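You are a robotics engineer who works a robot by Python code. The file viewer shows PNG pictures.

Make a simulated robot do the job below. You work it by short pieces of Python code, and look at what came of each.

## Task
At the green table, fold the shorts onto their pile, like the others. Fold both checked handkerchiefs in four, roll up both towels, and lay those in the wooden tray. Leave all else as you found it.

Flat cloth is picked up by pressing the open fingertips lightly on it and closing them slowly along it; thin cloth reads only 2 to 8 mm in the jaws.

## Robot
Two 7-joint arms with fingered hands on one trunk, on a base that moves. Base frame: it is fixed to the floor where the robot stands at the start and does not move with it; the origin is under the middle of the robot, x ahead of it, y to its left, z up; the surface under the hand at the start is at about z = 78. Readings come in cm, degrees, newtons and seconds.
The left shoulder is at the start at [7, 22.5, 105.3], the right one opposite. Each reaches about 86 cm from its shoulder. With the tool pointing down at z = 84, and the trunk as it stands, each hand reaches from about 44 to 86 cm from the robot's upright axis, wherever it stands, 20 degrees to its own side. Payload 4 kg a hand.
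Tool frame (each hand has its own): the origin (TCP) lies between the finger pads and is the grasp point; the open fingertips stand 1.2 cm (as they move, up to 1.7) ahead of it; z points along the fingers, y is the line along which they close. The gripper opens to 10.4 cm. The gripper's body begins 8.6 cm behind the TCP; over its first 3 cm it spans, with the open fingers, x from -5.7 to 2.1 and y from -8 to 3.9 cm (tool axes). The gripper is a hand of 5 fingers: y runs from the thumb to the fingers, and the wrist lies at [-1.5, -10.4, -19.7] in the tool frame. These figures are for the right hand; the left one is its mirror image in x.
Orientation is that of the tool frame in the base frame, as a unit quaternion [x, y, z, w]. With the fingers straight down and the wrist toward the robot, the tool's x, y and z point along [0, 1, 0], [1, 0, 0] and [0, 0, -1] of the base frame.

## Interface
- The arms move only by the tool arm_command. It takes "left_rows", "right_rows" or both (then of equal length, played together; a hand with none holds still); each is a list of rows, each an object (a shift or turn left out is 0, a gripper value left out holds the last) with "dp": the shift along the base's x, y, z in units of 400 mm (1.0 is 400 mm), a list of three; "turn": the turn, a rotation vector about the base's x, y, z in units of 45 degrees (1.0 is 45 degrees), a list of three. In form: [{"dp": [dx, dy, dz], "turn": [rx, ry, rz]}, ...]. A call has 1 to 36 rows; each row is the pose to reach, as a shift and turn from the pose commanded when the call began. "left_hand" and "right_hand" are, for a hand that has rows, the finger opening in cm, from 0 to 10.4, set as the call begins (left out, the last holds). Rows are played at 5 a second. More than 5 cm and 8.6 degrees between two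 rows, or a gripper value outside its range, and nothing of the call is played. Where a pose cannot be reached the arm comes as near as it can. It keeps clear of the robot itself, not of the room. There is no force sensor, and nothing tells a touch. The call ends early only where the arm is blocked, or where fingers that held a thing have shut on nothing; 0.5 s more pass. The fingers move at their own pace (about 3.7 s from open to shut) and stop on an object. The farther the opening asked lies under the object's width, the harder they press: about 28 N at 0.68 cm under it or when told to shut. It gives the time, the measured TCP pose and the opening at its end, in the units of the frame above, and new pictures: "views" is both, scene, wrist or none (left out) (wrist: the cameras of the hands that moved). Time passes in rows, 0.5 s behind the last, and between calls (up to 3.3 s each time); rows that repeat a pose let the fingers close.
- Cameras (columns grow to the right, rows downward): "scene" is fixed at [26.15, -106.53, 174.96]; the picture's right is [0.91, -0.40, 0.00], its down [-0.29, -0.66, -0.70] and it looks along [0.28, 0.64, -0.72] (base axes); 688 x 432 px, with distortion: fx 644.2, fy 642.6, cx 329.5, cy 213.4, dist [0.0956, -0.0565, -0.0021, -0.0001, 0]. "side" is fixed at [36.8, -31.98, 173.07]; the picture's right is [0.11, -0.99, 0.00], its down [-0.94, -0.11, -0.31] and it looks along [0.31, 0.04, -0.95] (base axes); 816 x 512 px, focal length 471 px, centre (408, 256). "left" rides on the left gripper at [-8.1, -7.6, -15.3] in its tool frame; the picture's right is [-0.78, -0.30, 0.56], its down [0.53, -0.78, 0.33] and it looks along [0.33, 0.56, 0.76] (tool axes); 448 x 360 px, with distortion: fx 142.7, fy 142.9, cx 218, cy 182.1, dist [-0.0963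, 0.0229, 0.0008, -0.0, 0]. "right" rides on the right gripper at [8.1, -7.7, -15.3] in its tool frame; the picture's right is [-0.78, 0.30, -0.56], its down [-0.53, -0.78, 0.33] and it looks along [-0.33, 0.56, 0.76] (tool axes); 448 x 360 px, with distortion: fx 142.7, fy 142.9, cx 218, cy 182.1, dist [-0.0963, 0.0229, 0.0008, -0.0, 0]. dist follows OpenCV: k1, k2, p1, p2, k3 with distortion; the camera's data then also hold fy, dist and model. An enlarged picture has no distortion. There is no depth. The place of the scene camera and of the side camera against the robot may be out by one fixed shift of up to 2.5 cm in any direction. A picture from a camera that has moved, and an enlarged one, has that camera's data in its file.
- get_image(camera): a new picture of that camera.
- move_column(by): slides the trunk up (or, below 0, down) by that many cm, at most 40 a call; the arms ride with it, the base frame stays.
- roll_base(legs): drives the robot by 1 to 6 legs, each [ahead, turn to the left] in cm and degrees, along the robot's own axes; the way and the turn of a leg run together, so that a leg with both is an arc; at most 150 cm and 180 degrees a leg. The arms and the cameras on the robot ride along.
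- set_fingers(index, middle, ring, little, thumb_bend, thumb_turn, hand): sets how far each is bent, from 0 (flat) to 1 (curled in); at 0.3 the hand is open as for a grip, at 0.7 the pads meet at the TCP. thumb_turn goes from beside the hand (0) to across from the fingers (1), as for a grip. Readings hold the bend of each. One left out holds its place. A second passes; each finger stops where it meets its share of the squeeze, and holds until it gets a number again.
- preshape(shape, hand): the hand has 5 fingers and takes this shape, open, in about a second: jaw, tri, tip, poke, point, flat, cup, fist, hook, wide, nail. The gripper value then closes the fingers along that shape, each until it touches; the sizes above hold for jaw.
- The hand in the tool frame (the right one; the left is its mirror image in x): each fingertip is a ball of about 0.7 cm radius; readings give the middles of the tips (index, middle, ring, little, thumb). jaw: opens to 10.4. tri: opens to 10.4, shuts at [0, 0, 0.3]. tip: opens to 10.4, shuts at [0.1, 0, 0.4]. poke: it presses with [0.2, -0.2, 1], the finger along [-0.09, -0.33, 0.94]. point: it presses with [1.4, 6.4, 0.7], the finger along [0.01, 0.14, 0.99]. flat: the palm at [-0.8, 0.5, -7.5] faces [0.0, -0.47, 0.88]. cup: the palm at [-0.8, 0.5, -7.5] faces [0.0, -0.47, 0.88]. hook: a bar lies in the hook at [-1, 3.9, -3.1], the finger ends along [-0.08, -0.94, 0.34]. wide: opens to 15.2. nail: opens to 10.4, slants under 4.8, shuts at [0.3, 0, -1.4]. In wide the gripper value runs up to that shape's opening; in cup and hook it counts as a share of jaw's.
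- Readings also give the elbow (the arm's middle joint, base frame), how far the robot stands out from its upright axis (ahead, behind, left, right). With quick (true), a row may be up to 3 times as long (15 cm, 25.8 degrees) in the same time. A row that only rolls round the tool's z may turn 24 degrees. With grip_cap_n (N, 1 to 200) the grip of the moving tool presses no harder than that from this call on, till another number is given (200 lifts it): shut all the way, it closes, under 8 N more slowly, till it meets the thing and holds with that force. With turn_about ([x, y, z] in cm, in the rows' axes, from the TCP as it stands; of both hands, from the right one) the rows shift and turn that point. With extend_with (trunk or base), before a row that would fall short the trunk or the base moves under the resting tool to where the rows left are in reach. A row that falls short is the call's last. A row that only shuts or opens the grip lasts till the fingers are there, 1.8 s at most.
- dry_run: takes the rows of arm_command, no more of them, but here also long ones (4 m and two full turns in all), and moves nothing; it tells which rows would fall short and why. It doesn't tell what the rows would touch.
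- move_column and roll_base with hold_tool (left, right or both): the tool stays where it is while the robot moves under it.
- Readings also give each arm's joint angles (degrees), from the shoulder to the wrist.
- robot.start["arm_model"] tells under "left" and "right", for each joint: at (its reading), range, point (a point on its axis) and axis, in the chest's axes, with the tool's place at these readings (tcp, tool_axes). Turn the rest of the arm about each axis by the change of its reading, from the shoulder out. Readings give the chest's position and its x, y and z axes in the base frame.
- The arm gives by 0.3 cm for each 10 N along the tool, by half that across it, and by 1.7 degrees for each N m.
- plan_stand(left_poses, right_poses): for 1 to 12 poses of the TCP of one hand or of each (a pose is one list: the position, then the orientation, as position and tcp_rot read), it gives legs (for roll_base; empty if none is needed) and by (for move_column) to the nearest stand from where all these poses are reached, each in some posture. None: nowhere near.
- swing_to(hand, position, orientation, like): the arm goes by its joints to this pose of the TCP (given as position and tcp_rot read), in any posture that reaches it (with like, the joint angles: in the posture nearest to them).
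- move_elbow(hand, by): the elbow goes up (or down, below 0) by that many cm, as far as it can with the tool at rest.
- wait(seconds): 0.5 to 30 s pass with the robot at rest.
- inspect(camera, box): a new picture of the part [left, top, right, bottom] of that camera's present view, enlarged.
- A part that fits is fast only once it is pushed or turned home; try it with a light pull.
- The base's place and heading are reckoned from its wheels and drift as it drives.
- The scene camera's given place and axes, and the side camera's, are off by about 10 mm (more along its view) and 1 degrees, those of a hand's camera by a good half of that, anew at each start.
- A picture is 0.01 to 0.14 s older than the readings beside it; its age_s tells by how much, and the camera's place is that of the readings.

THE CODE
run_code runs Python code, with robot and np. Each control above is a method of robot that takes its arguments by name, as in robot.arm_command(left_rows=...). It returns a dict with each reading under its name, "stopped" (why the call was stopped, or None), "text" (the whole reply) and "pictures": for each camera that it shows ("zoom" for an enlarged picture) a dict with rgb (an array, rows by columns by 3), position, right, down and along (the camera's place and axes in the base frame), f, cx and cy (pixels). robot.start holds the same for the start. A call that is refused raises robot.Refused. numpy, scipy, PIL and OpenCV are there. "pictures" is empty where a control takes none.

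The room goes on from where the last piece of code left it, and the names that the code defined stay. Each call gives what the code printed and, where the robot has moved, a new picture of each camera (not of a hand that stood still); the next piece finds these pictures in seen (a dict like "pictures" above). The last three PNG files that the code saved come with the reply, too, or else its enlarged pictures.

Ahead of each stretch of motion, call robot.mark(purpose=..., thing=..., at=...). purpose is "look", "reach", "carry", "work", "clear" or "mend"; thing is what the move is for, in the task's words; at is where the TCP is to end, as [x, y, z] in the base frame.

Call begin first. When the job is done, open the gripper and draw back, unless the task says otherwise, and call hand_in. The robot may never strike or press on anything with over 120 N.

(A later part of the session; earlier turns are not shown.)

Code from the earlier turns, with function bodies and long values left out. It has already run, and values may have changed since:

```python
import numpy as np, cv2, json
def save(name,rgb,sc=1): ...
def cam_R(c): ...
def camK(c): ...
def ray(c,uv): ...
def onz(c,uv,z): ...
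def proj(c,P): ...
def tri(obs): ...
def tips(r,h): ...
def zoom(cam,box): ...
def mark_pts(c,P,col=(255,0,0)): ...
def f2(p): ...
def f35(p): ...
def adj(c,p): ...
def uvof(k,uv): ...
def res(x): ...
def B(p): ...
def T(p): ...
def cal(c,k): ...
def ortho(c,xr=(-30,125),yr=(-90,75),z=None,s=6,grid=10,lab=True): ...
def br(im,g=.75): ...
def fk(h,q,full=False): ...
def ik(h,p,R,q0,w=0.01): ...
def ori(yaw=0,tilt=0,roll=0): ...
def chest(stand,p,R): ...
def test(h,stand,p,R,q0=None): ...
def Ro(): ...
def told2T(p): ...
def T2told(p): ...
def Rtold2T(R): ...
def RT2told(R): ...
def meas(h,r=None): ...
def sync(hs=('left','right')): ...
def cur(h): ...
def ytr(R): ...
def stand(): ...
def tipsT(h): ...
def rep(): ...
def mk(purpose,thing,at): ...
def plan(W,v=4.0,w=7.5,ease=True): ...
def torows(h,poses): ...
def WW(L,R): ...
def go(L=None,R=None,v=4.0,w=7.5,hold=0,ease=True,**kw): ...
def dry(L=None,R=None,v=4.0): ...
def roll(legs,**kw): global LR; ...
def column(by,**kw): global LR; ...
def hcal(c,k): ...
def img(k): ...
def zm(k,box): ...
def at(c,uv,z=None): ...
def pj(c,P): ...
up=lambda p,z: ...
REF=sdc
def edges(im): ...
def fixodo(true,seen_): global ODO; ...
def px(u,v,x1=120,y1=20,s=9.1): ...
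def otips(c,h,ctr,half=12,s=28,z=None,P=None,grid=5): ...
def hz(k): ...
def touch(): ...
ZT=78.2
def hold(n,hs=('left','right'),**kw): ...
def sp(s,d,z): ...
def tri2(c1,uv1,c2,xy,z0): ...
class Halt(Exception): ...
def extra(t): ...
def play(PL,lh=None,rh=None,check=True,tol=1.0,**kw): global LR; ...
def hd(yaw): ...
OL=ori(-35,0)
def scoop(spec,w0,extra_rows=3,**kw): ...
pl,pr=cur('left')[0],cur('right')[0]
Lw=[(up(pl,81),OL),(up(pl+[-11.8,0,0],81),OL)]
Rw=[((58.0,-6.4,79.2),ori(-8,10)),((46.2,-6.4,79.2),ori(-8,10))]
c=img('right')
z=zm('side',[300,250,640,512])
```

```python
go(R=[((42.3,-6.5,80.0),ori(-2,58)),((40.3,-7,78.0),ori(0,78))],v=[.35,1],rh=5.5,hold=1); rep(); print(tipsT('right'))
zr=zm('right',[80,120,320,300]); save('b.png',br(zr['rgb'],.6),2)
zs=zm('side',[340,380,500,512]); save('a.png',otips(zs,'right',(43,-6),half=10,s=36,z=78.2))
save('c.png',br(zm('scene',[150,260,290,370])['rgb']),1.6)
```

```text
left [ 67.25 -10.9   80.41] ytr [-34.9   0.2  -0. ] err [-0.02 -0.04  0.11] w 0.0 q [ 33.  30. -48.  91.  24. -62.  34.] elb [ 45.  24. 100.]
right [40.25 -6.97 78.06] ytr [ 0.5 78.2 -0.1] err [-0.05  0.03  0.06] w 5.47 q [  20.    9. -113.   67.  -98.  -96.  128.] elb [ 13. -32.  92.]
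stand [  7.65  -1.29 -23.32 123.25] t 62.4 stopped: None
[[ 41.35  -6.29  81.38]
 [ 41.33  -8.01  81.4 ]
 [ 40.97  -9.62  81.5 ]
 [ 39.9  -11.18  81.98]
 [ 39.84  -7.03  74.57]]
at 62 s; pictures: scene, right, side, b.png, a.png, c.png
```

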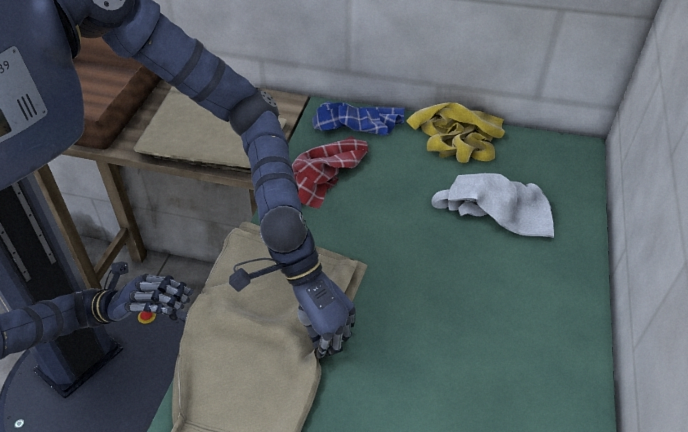

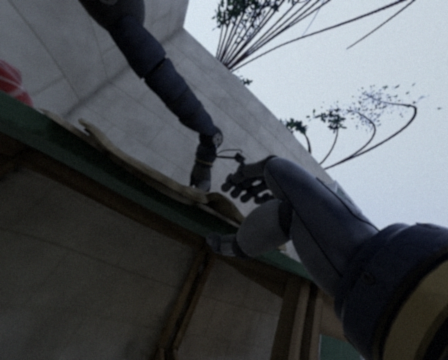

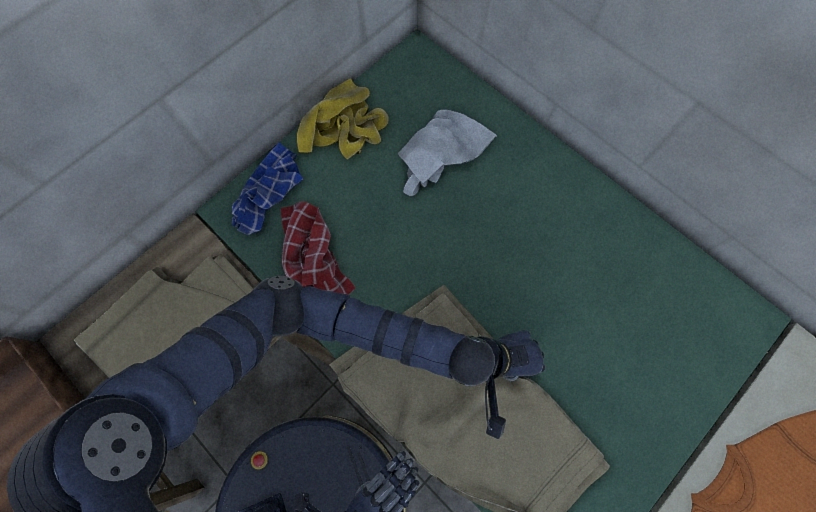

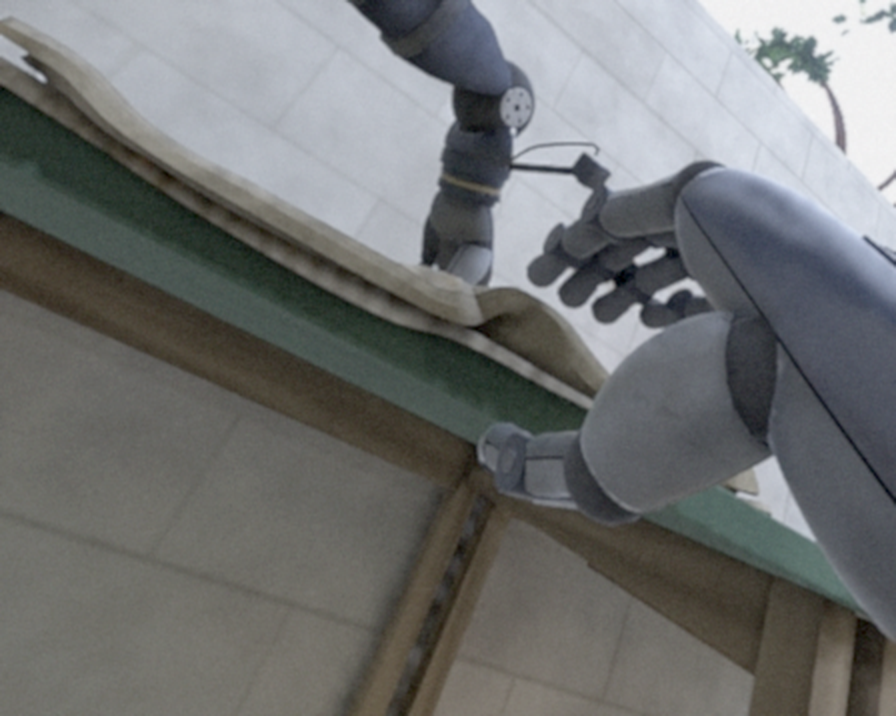

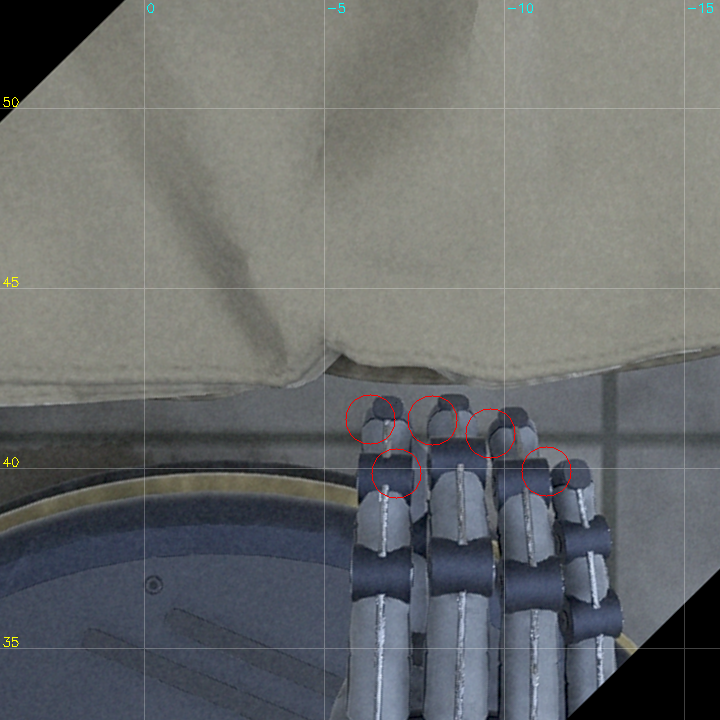

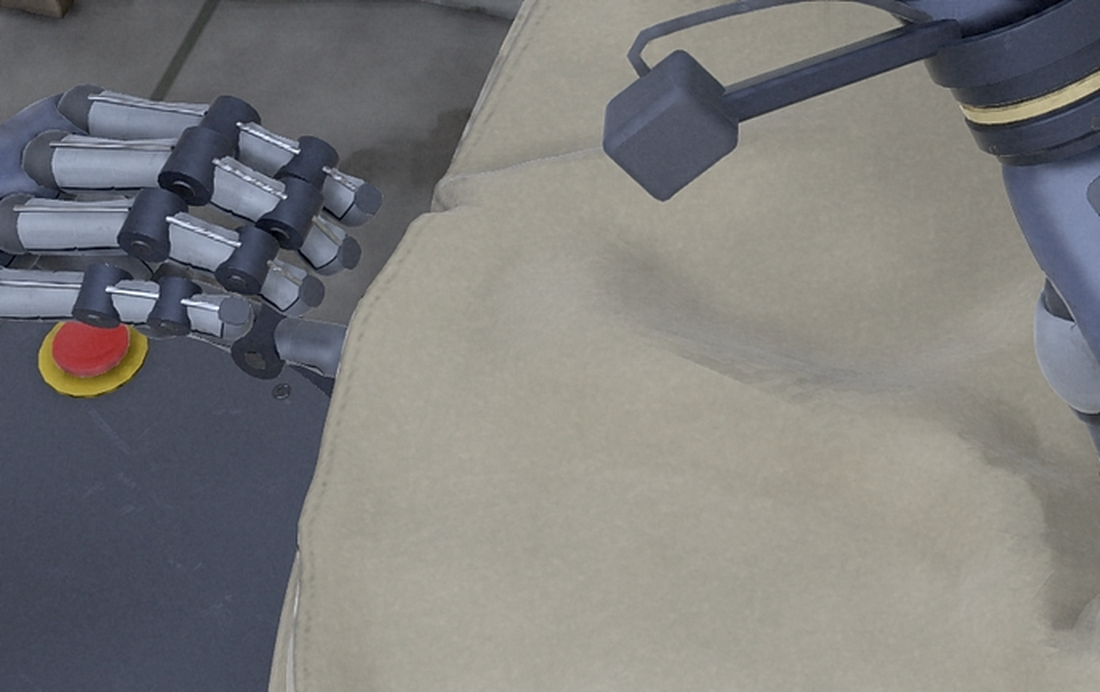

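```python
mk('reach','shorts',(43.6,-7.3,78.9))
go(R=[((41.8,-7.2,78.9),ori(0,78)),((43.65,-7.3,78.9),ori(0,78))],v=1)
p,R=cur('right')
play({'right':[(p+[.3*max(0,min(1,(i-6)/3)),0,.5*min(1,i/8)],R) for i in range(13)]},rh=0); touch()
pl=cur('left')[0]
mk('work','shorts',(50,-7,112))
go([(pl+[0.3,0,5],OL)],[((44.0,-7.3,85.4),ori(-3,62))],v=1.5); rep()
zr=zm('right',[80,120,320,300]); save('b.png',br(zr['rgb'],.6),2)
save('c.png',br(zm('scene',[140,230,400,420])['rgb']),1.6)
```

```text
left cmd z 80.3 err [-0.09 -0.04  0.17] tipz [79.96 79.97 80.54 81.83 80.2 ] w 0.0 [0.67, 0.7, 0.72, 0.72, 0.71, 1.0]
right cmd z 79.4 err [-0.39  0.02 -0.02] tipz [79.75 79.69 79.37 79.84 78.3 ] w 0.0 [0.67, 0.7, 0.71, 0.72, 0.7, 1.0]
left [ 67.56 -10.83  85.34] ytr [-34.9   0.2  -0. ] err [-0.01  0.04  0.04] w 0.0 q [ 37.  32. -48.  96.  28. -68.  34.] elb [ 46.  24. 101.]
right [44.05 -7.33 85.5 ] ytr [-2.5 62.  -0.1] err [ 0.05 -0.03  0.1 ] w 0.0 q [  25.   17. -104.   99.  -81.  -82.  104.] elb [ 14. -37.  94.]
stand [  7.66  -1.31 -23.32 123.24] t 70.4 stopped: None
at 71 s; pictures: scene, right, left, side, b.png, c.png
```

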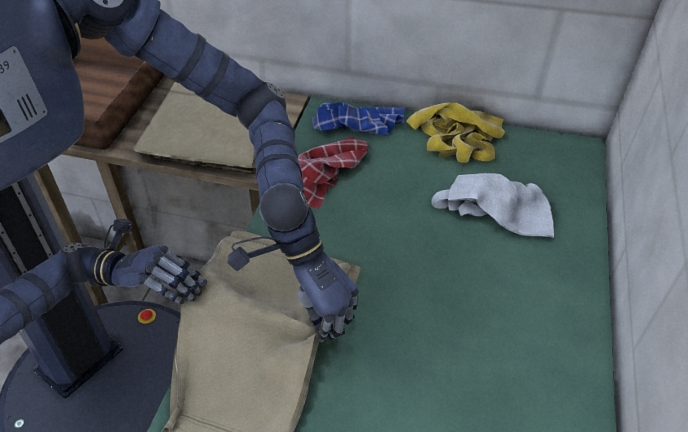

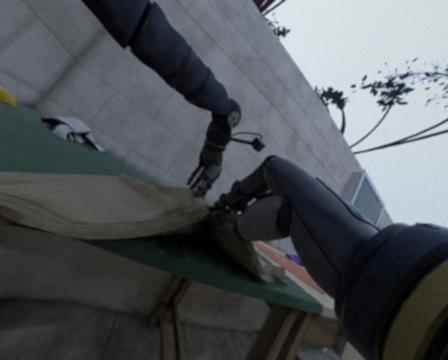

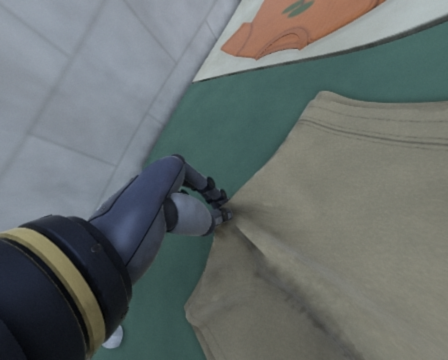

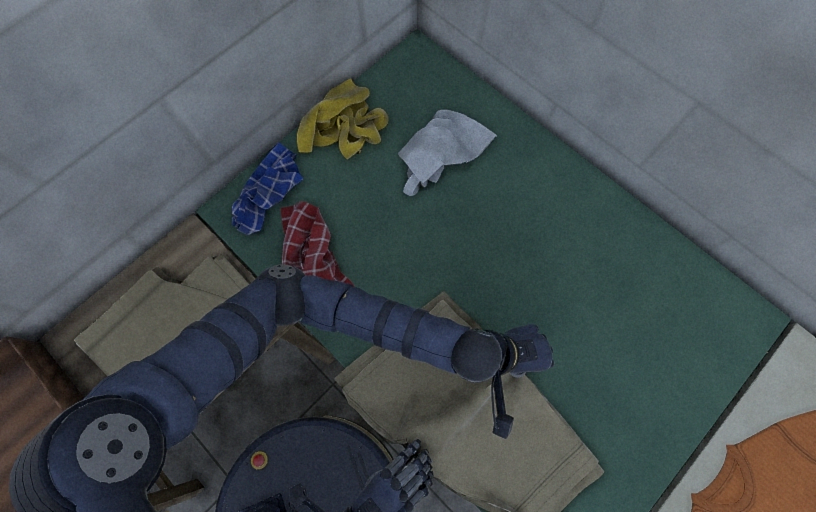

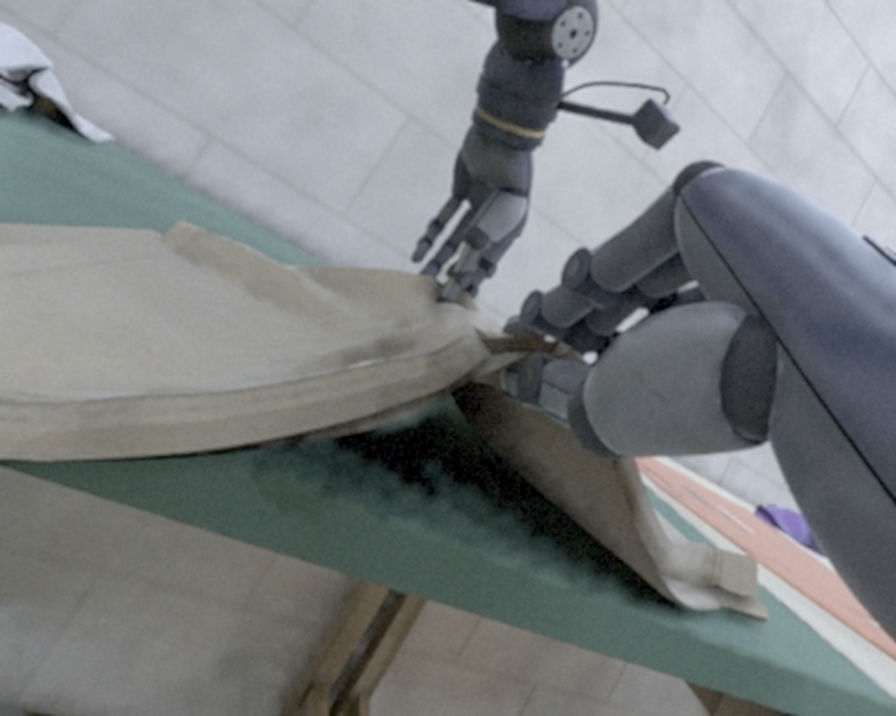

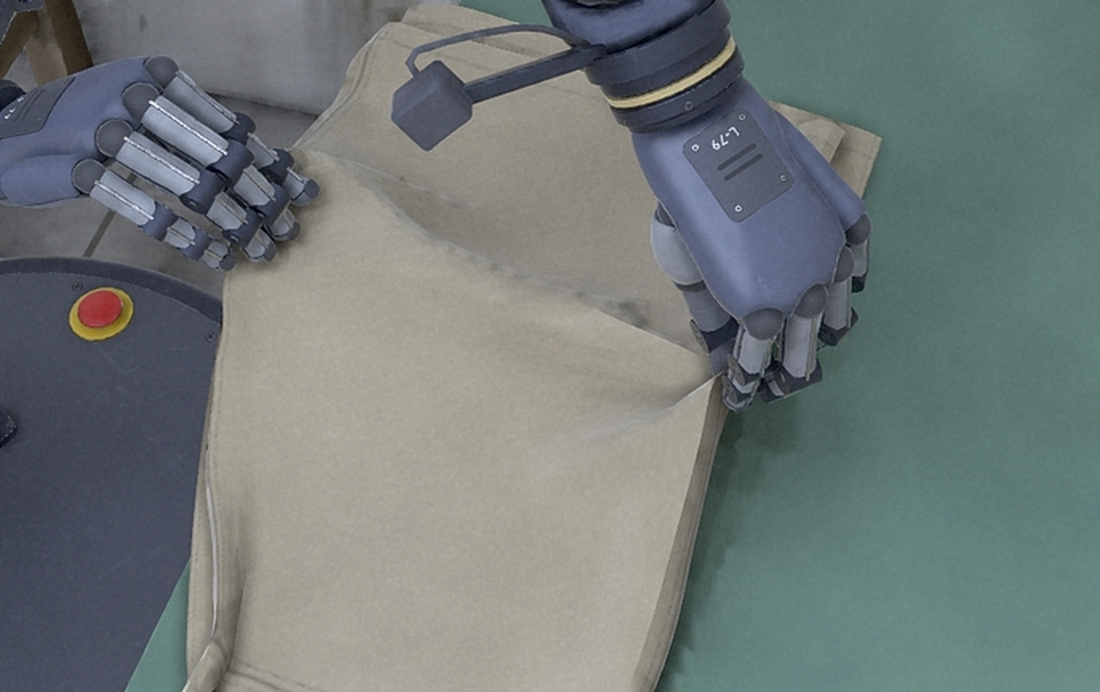

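```python
SPAN=23.7
def pair(c,phi,aL,aR,tL,tR,rL=0,rR=0,span=None):
    span=span or SPAN; c=np.array(c,float); d=hd(phi)*span/2
    return (c+d,ori(phi+aL,tL,rL)),(c-d,ori(phi+aR,tR,rR))
def gop(W,**kw): return go([w[0] for w in W],[w[1] for w in W],**kw)
def dryp(W,**kw): return dry([w[0] for w in W],[w[1] for w in W],**kw)
W=[pair((57.5,-9.3,96),-8.5,-32,4,6,48),pair((60,-10.5,108),-6,-40,0,14,38),pair((59,-17,115),22,-52,-8,20,32),pair((56.5,-22,116),52,-62,-15,22,30)]
mk('carry','shorts',(14,28.5,82))
gop(W,v=[3,3,3,3],w=5.5); rep()
save('c.png',br(zm('scene',[150,100,500,400])['rgb']),1.6)
```

```text
left [ 63.64 -12.76 116.11] ytr [-9.8 22.3 -0.4] err [-0.16 -0.1   0.11] w 0.0 q [  68.   24.  -51.  120.   16. -115.   63.] elb [ 54.  16. 113.]
right [ 49.22 -31.29 116.31] ytr [37.3 30.6  0.1] err [0.01 0.05 0.31] w 0.0 q [ 44.  40. -17. 119.  83. -70.  -9.] elb [ 14. -51. 106.]
stand [  7.66  -1.31 -23.32 123.22] t 75.2 stopped: None
at 75 s; pictures: scene, right, left, side, c.png
```

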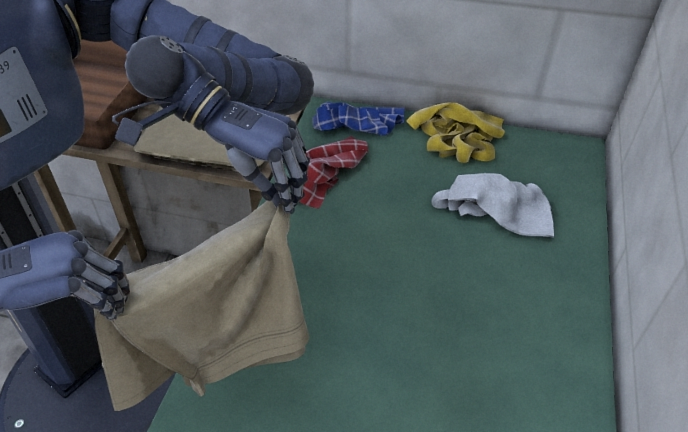

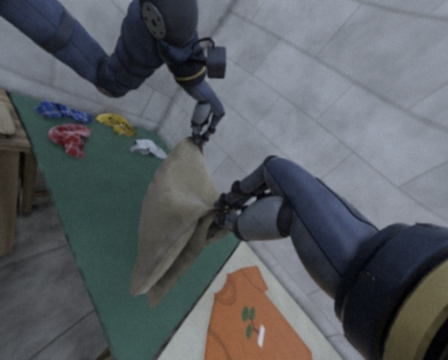

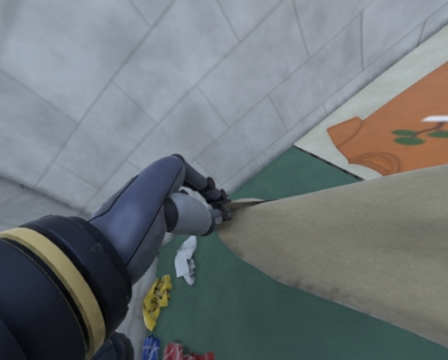

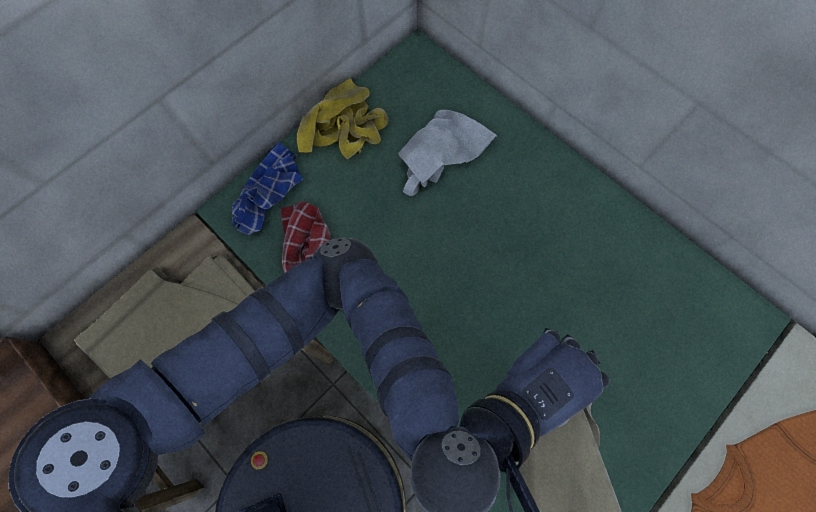

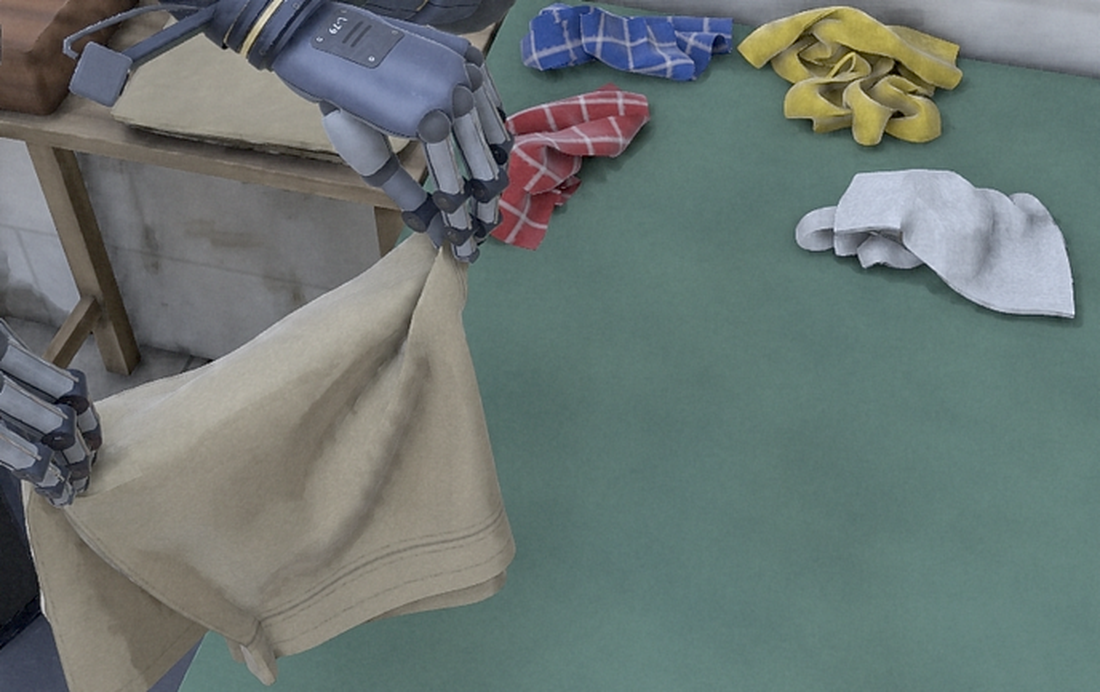

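```python
st=(25,-10,100,129)
for h,p,R in [('left',(14,55,107),ori(118,25)),('left',(14,28.5,82),ori(118,20)),('right',(37.5,55,107),ori(165,25,-20)),('right',(37.5,28.5,82),ori(165,28,-10))]:
    print(h,*test(h,st,p,R))
column(6)
roll([[19.4,-6.8],[0,130]]); rep()
```

```text
left [ 60.42   4.17 -66.33  83.88  -4.9  -94.39  75.09] 0.04 [ -4.    21.57 113.4 ] [ 20.99  38.59 120.48]
left [ 17.75  17.92 -79.13 104.7  -35.91 -96.14  93.46] 0.05 [-8.29  1.5  98.65] [20.42 13.23 97.  ]
right [ 36.32  45.02 -22.15  90.41  92.79 -58.86 -64.68] 0.08 [ 65.69  20.14 110.89] [ 53.78  47.27 120.23]
right [ 21.67  68.12 -78.97 105.37  20.08  17.59   8.98] 0.04 [ 74.41  11.46 116.03] [55.13 23.06 94.61]
left [  1.74  42.43 122.17] ytr [115.4  22.2  -0.3] err [0. 0. 0.] w 0.0 q [  68.   24.  -51.  120.   16. -115.   63.] elb [-16.  18. 119.]
right [ 25.27  41.31 122.26] ytr [162.6  30.3  -0.2] err [0. 0. 0.] w 0.0 q [ 43.  41. -17. 119.  83. -70. -10.] elb [ 62.  24. 112.]
stand [ 24.74  -9.94 102.38 129.28] t 86.7 stopped: None
at 87 s; pictures: scene, right, left, side
```

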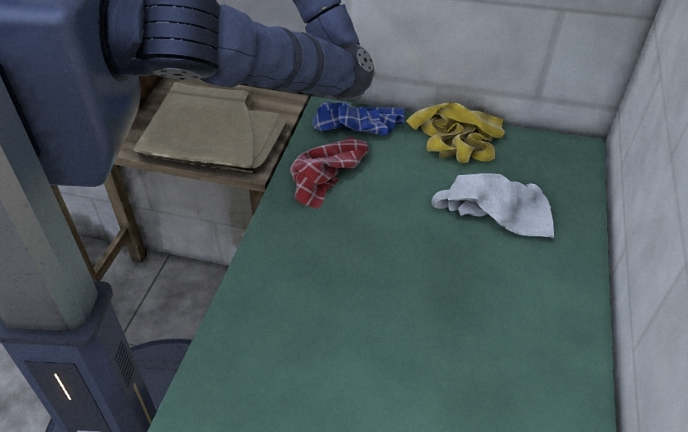

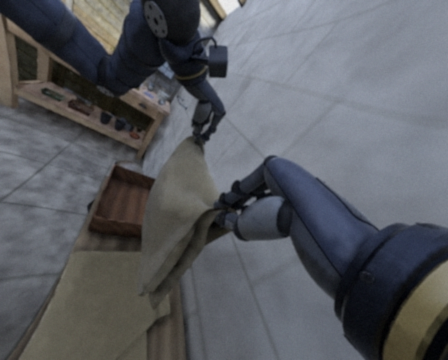

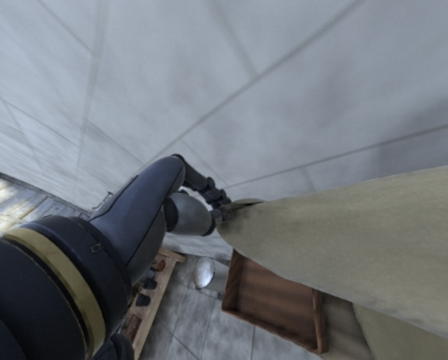

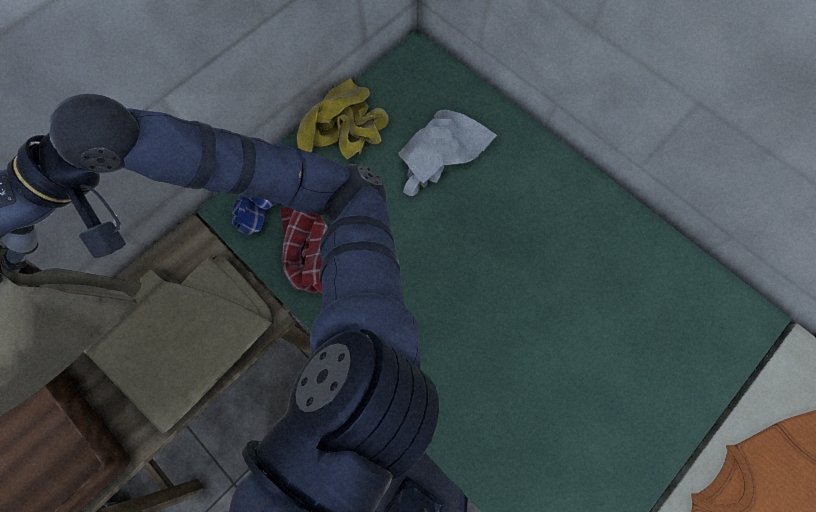

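```python
kw=dict(xr=(-35,50),yr=(15,70),s=9,z=80.2)
o0=ortho(REF,**kw); o1=ortho(img('right'),**kw); o2=ortho(img('left'),**kw)
save('a.png',np.hstack([o0,o1,o2]))
save('b.png',mark_pts(zm('side',[0,130,200,400]),B(tipsT('right'))),1.5)
```

```text
at 88 s; pictures: a.png, b.png
```

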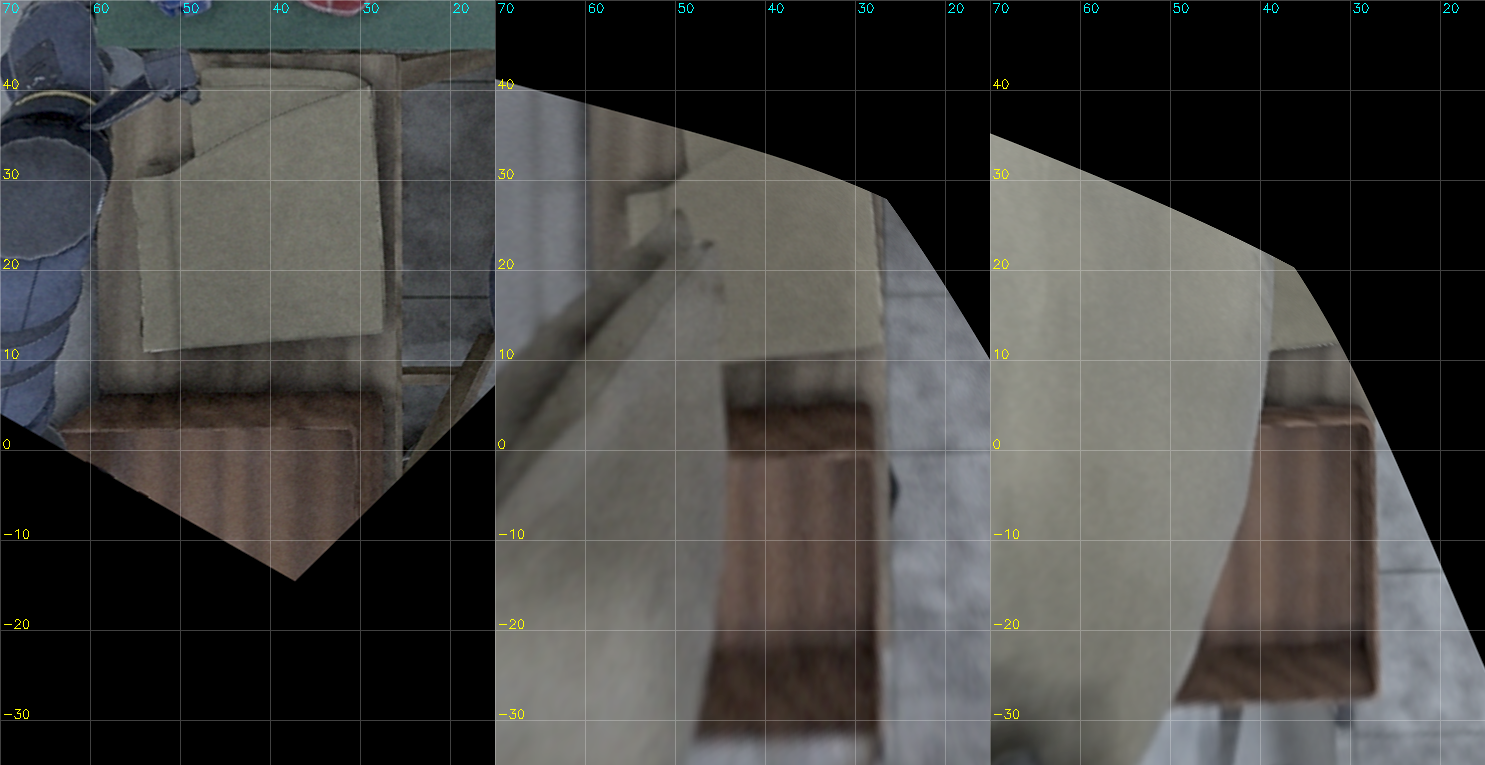

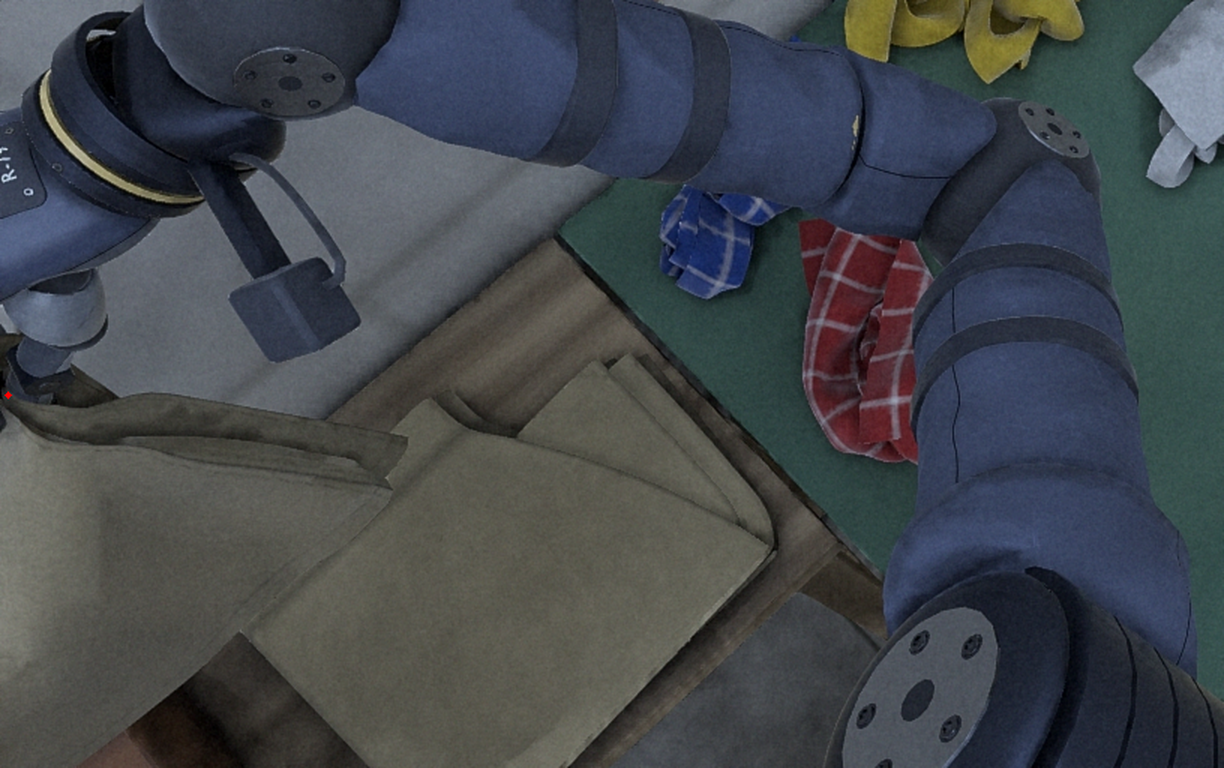

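```python
fixodo([(13.1,27.6),(30.2,55.2),(12.6,35)],[(11.8,27.1),(28.4,55.4),(11.5,35)])
W=[pair((24,50,116),180,-62,-18,22,30,0,-8),pair((26.3,54.7,111),181,-62,-20,24,28,0,-15)]
W2=[pair((26.4,54.2,107.6),181.5,-62,-20,24,28,0,-15),pair((26.6,50,103.3),182,-62,-20,24,28,0,-15),pair((27.0,39,92.6),182,-62,-18,22,28,0,-15),pair((27.2,30,84.2),182,-62,-16,20,30,0,-15),pair((27.2,28.7,82.3),182,-62,-16,20,30,0,-15)]
dryp(W+W2)
gop(W,v=2.5); rep()
save('a.png',br(zm('scene',[100,0,380,180])['rgb']),1.8)
save('b.png',br(zm('side',[0,130,330,440])['rgb']),1.5)
```

```text
ODO [ 0.45  1.17 -0.53] res [-0.14 -0.31 -0.05  0.04  0.22  0.2 ]
17 rows: every row is in reach
left fingertips at the last pose, as now bent (base frame): [[29.2, 12.8, 82.1], [27.8, 12.8, 82.0], [25.7, 12.5, 82.4], [24.0, 12.4, 83.6], [28.5, 11.5, 81.8]]
right fingertips at the last pose, as now bent (base frame): [[46.5, -1.5, 82.0], [48.1, -0.4, 82.4], [49.6, 0.0, 82.9], [50.7, 0.3, 84.5], [48.0, -2.0, 81.7]]
left [ 14.83  54.47 111.02] ytr [118.6  24.   -0.1] err [ 0.38 -0.02  0.02] w 0.0 q [ 66.   3. -67.  84.   0. -99.  75.] elb [ -4.  23. 117.]
right [ 38.2   54.85 110.91] ytr [161.2  28.1 -14.7] err [ 0.05 -0.05 -0.09] w 0.0 q [ 35.  42. -12.  92.  90. -66. -57.] elb [ 64.  21. 110.]
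stand [ 25.15  -9.99 101.07 129.24] t 90.6 stopped: None
at 91 s; pictures: scene, right, left, side, a.png, b.png
```

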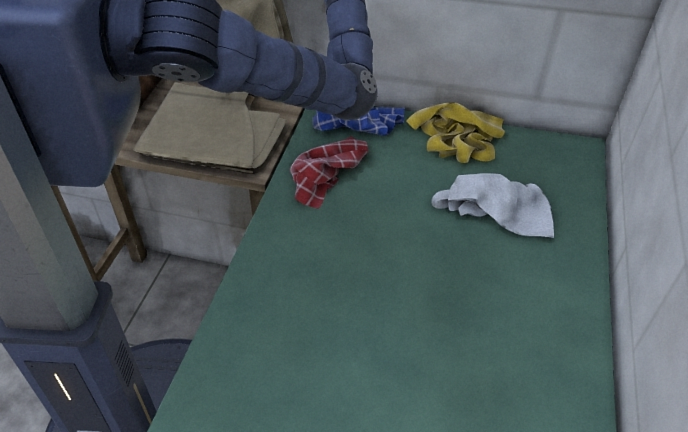

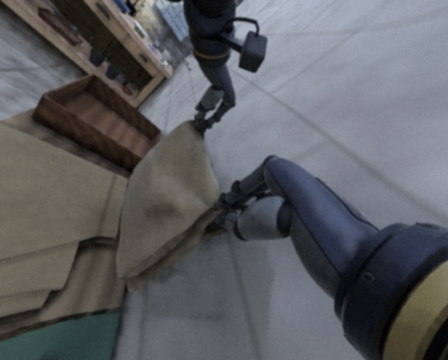

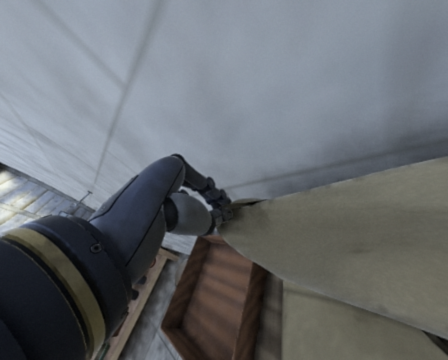

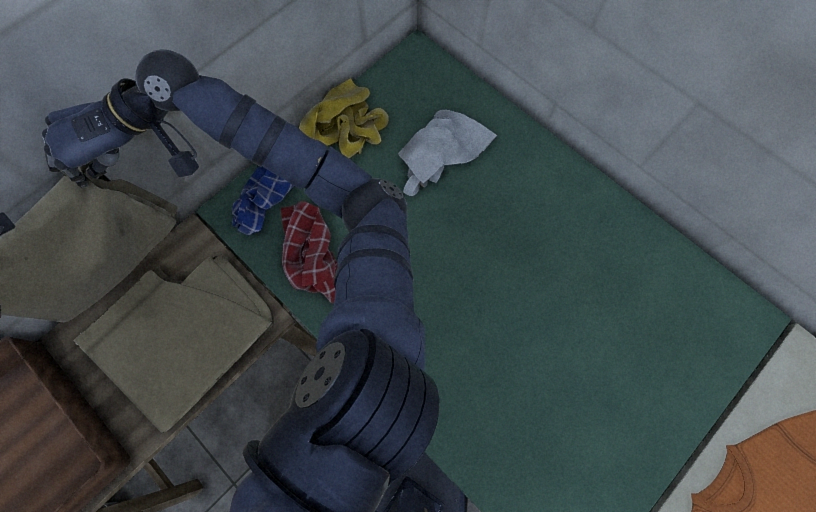

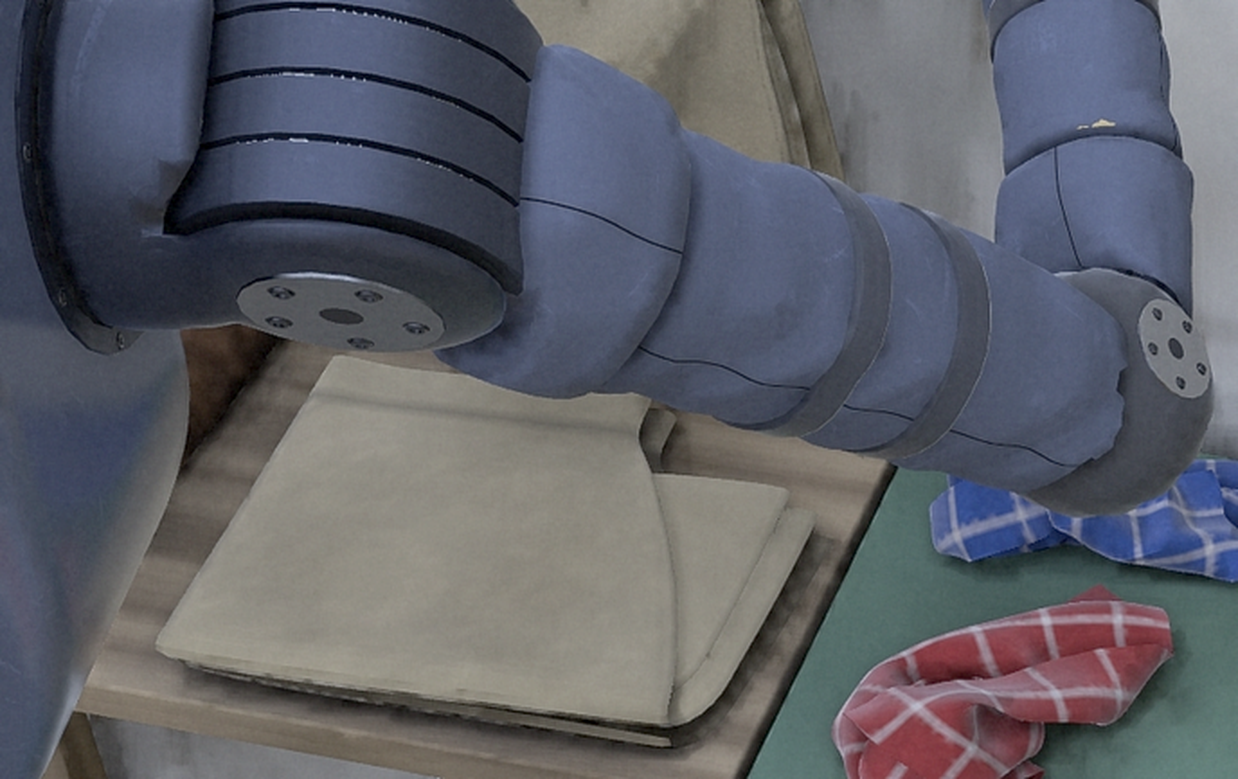

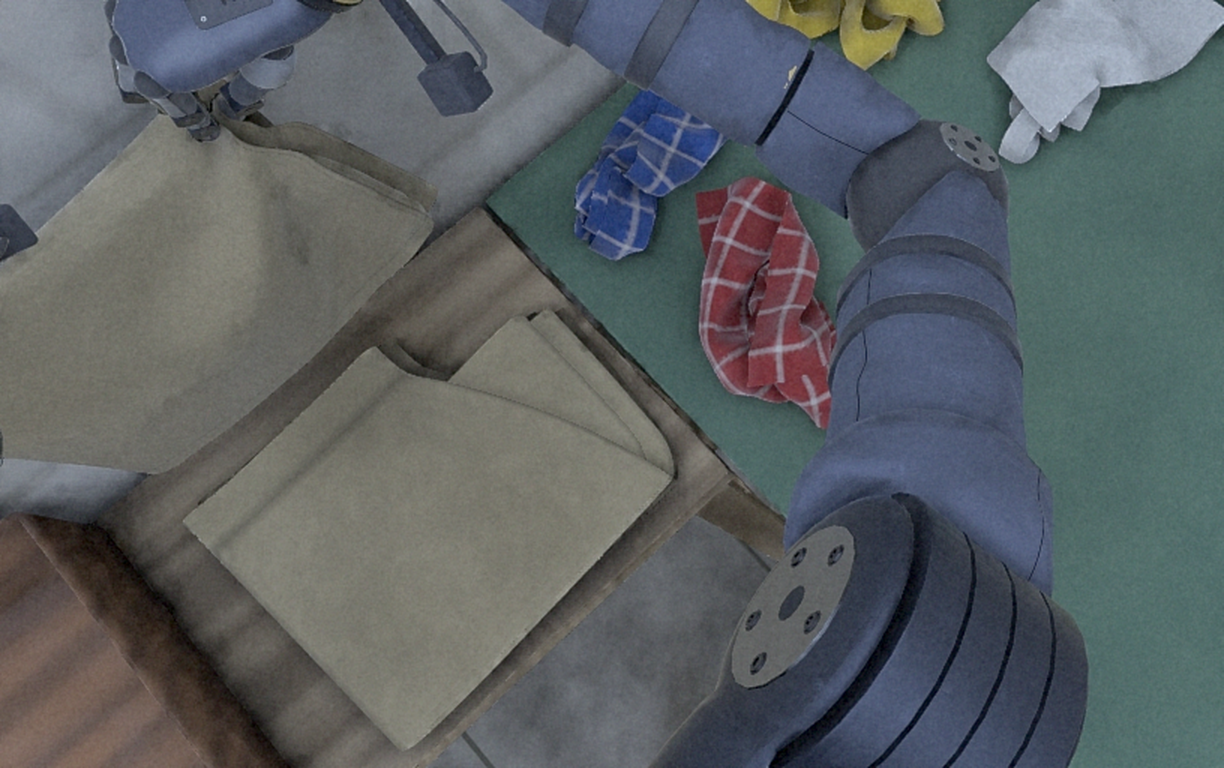

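```python
P,e=tri([(img('side'),(175,223)),(img('right'),(118,276))]); print('hem outer',T(P),e)
gop(W2[:3],v=[1.3,2,2.5]); rep()
save('a.png',br(zm('scene',[100,0,380,180])['rgb']),1.8)
save('b.png',br(zm('side',[0,130,330,440])['rgb']),1.5)
```

```text
hem outer [40.63 53.63 89.47] [0.06 0.06]
left [15.44 38.63 92.69] ytr [119.9  22.1  -0.7] err [0.28 0.04 0.09] w 0.0 q [  43.   12.  -84.  103.  -15. -106.   94.] elb [ -7.  14. 106.]
right [38.94 39.41 92.64] ytr [163.6  28.4 -15.3] err [ 0.09 -0.    0.04] w 0.0 q [ -8.  40.  -1. 108.  94. -52. -79.] elb [ 67.   3. 104.]
stand [ 25.15 -10.04 101.07 129.26] t 96.4 stopped: None
at 97 s; pictures: scene, right, left, side, a.png, b.png
```

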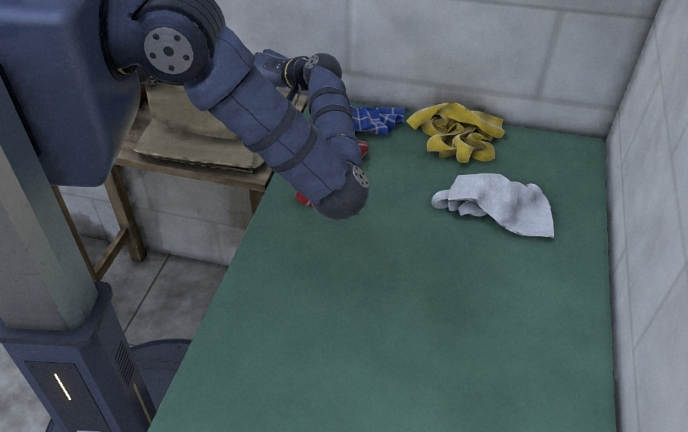

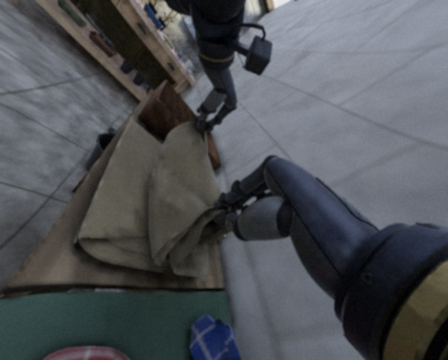

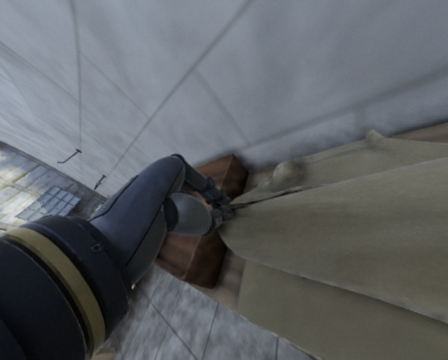

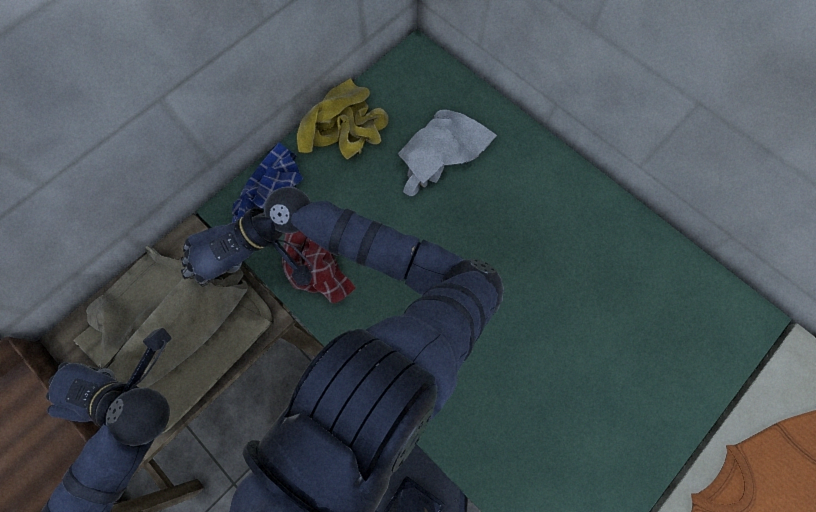

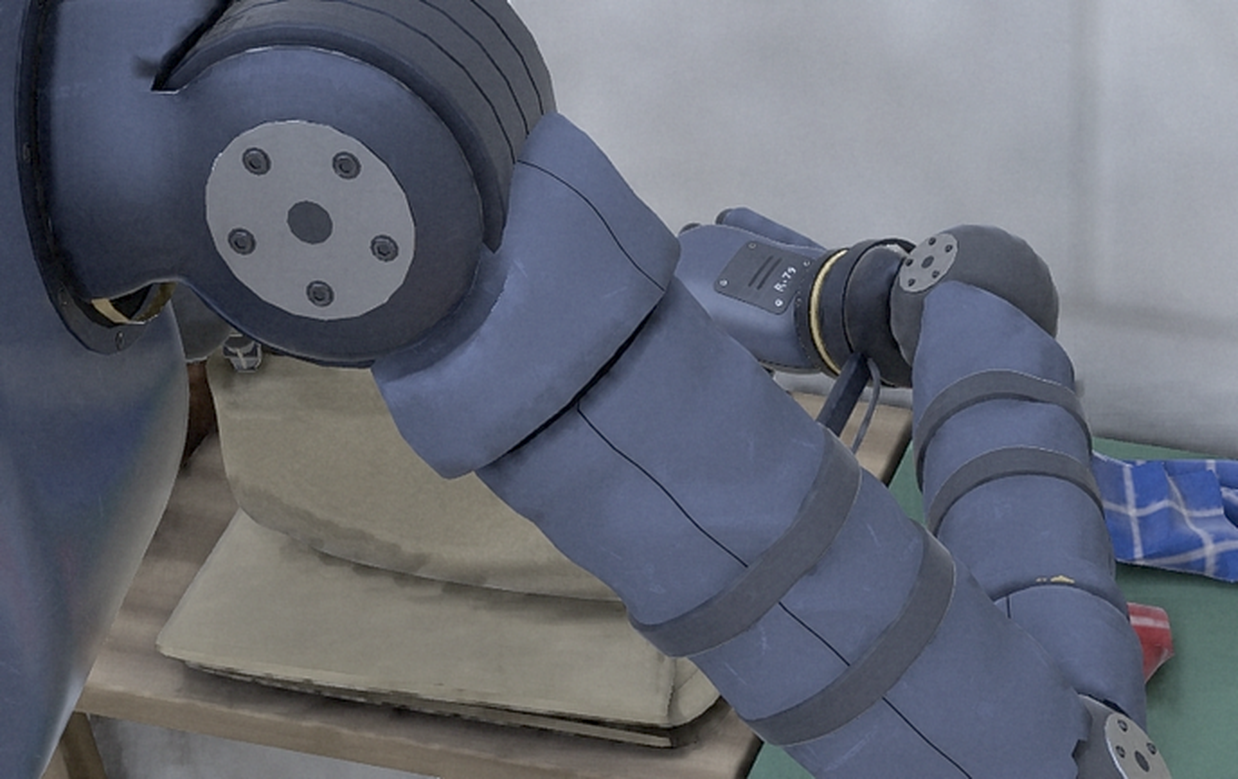

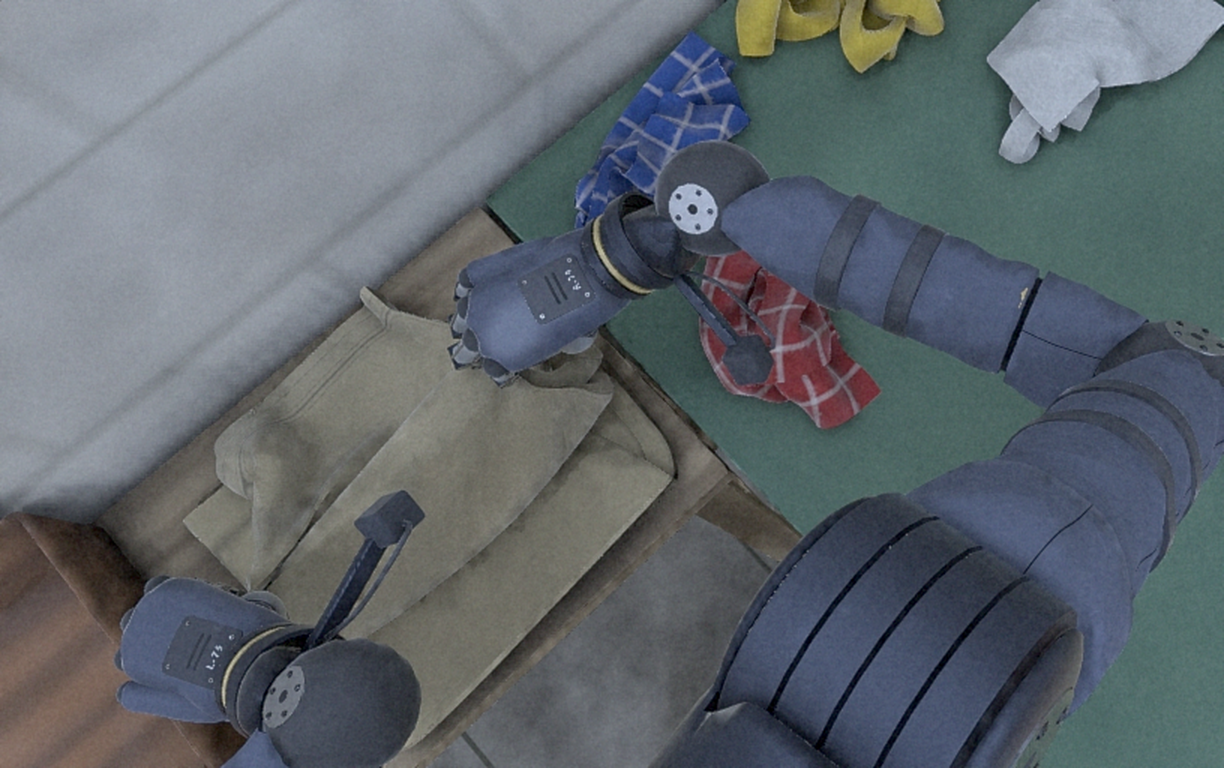

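```python
z=zm('side',[50,230,230,390]); save('a.png',ortho(z,(5,48),(24,62),s=24,z=81,grid=5))
save('b.png',br(zm('left',[220,110,448,300])['rgb']),2.2)
save('c.png',br(zm('right',[60,100,260,300])['rgb']),2.6)
```

```text
at 97 s; pictures: a.png, b.png, c.png
```

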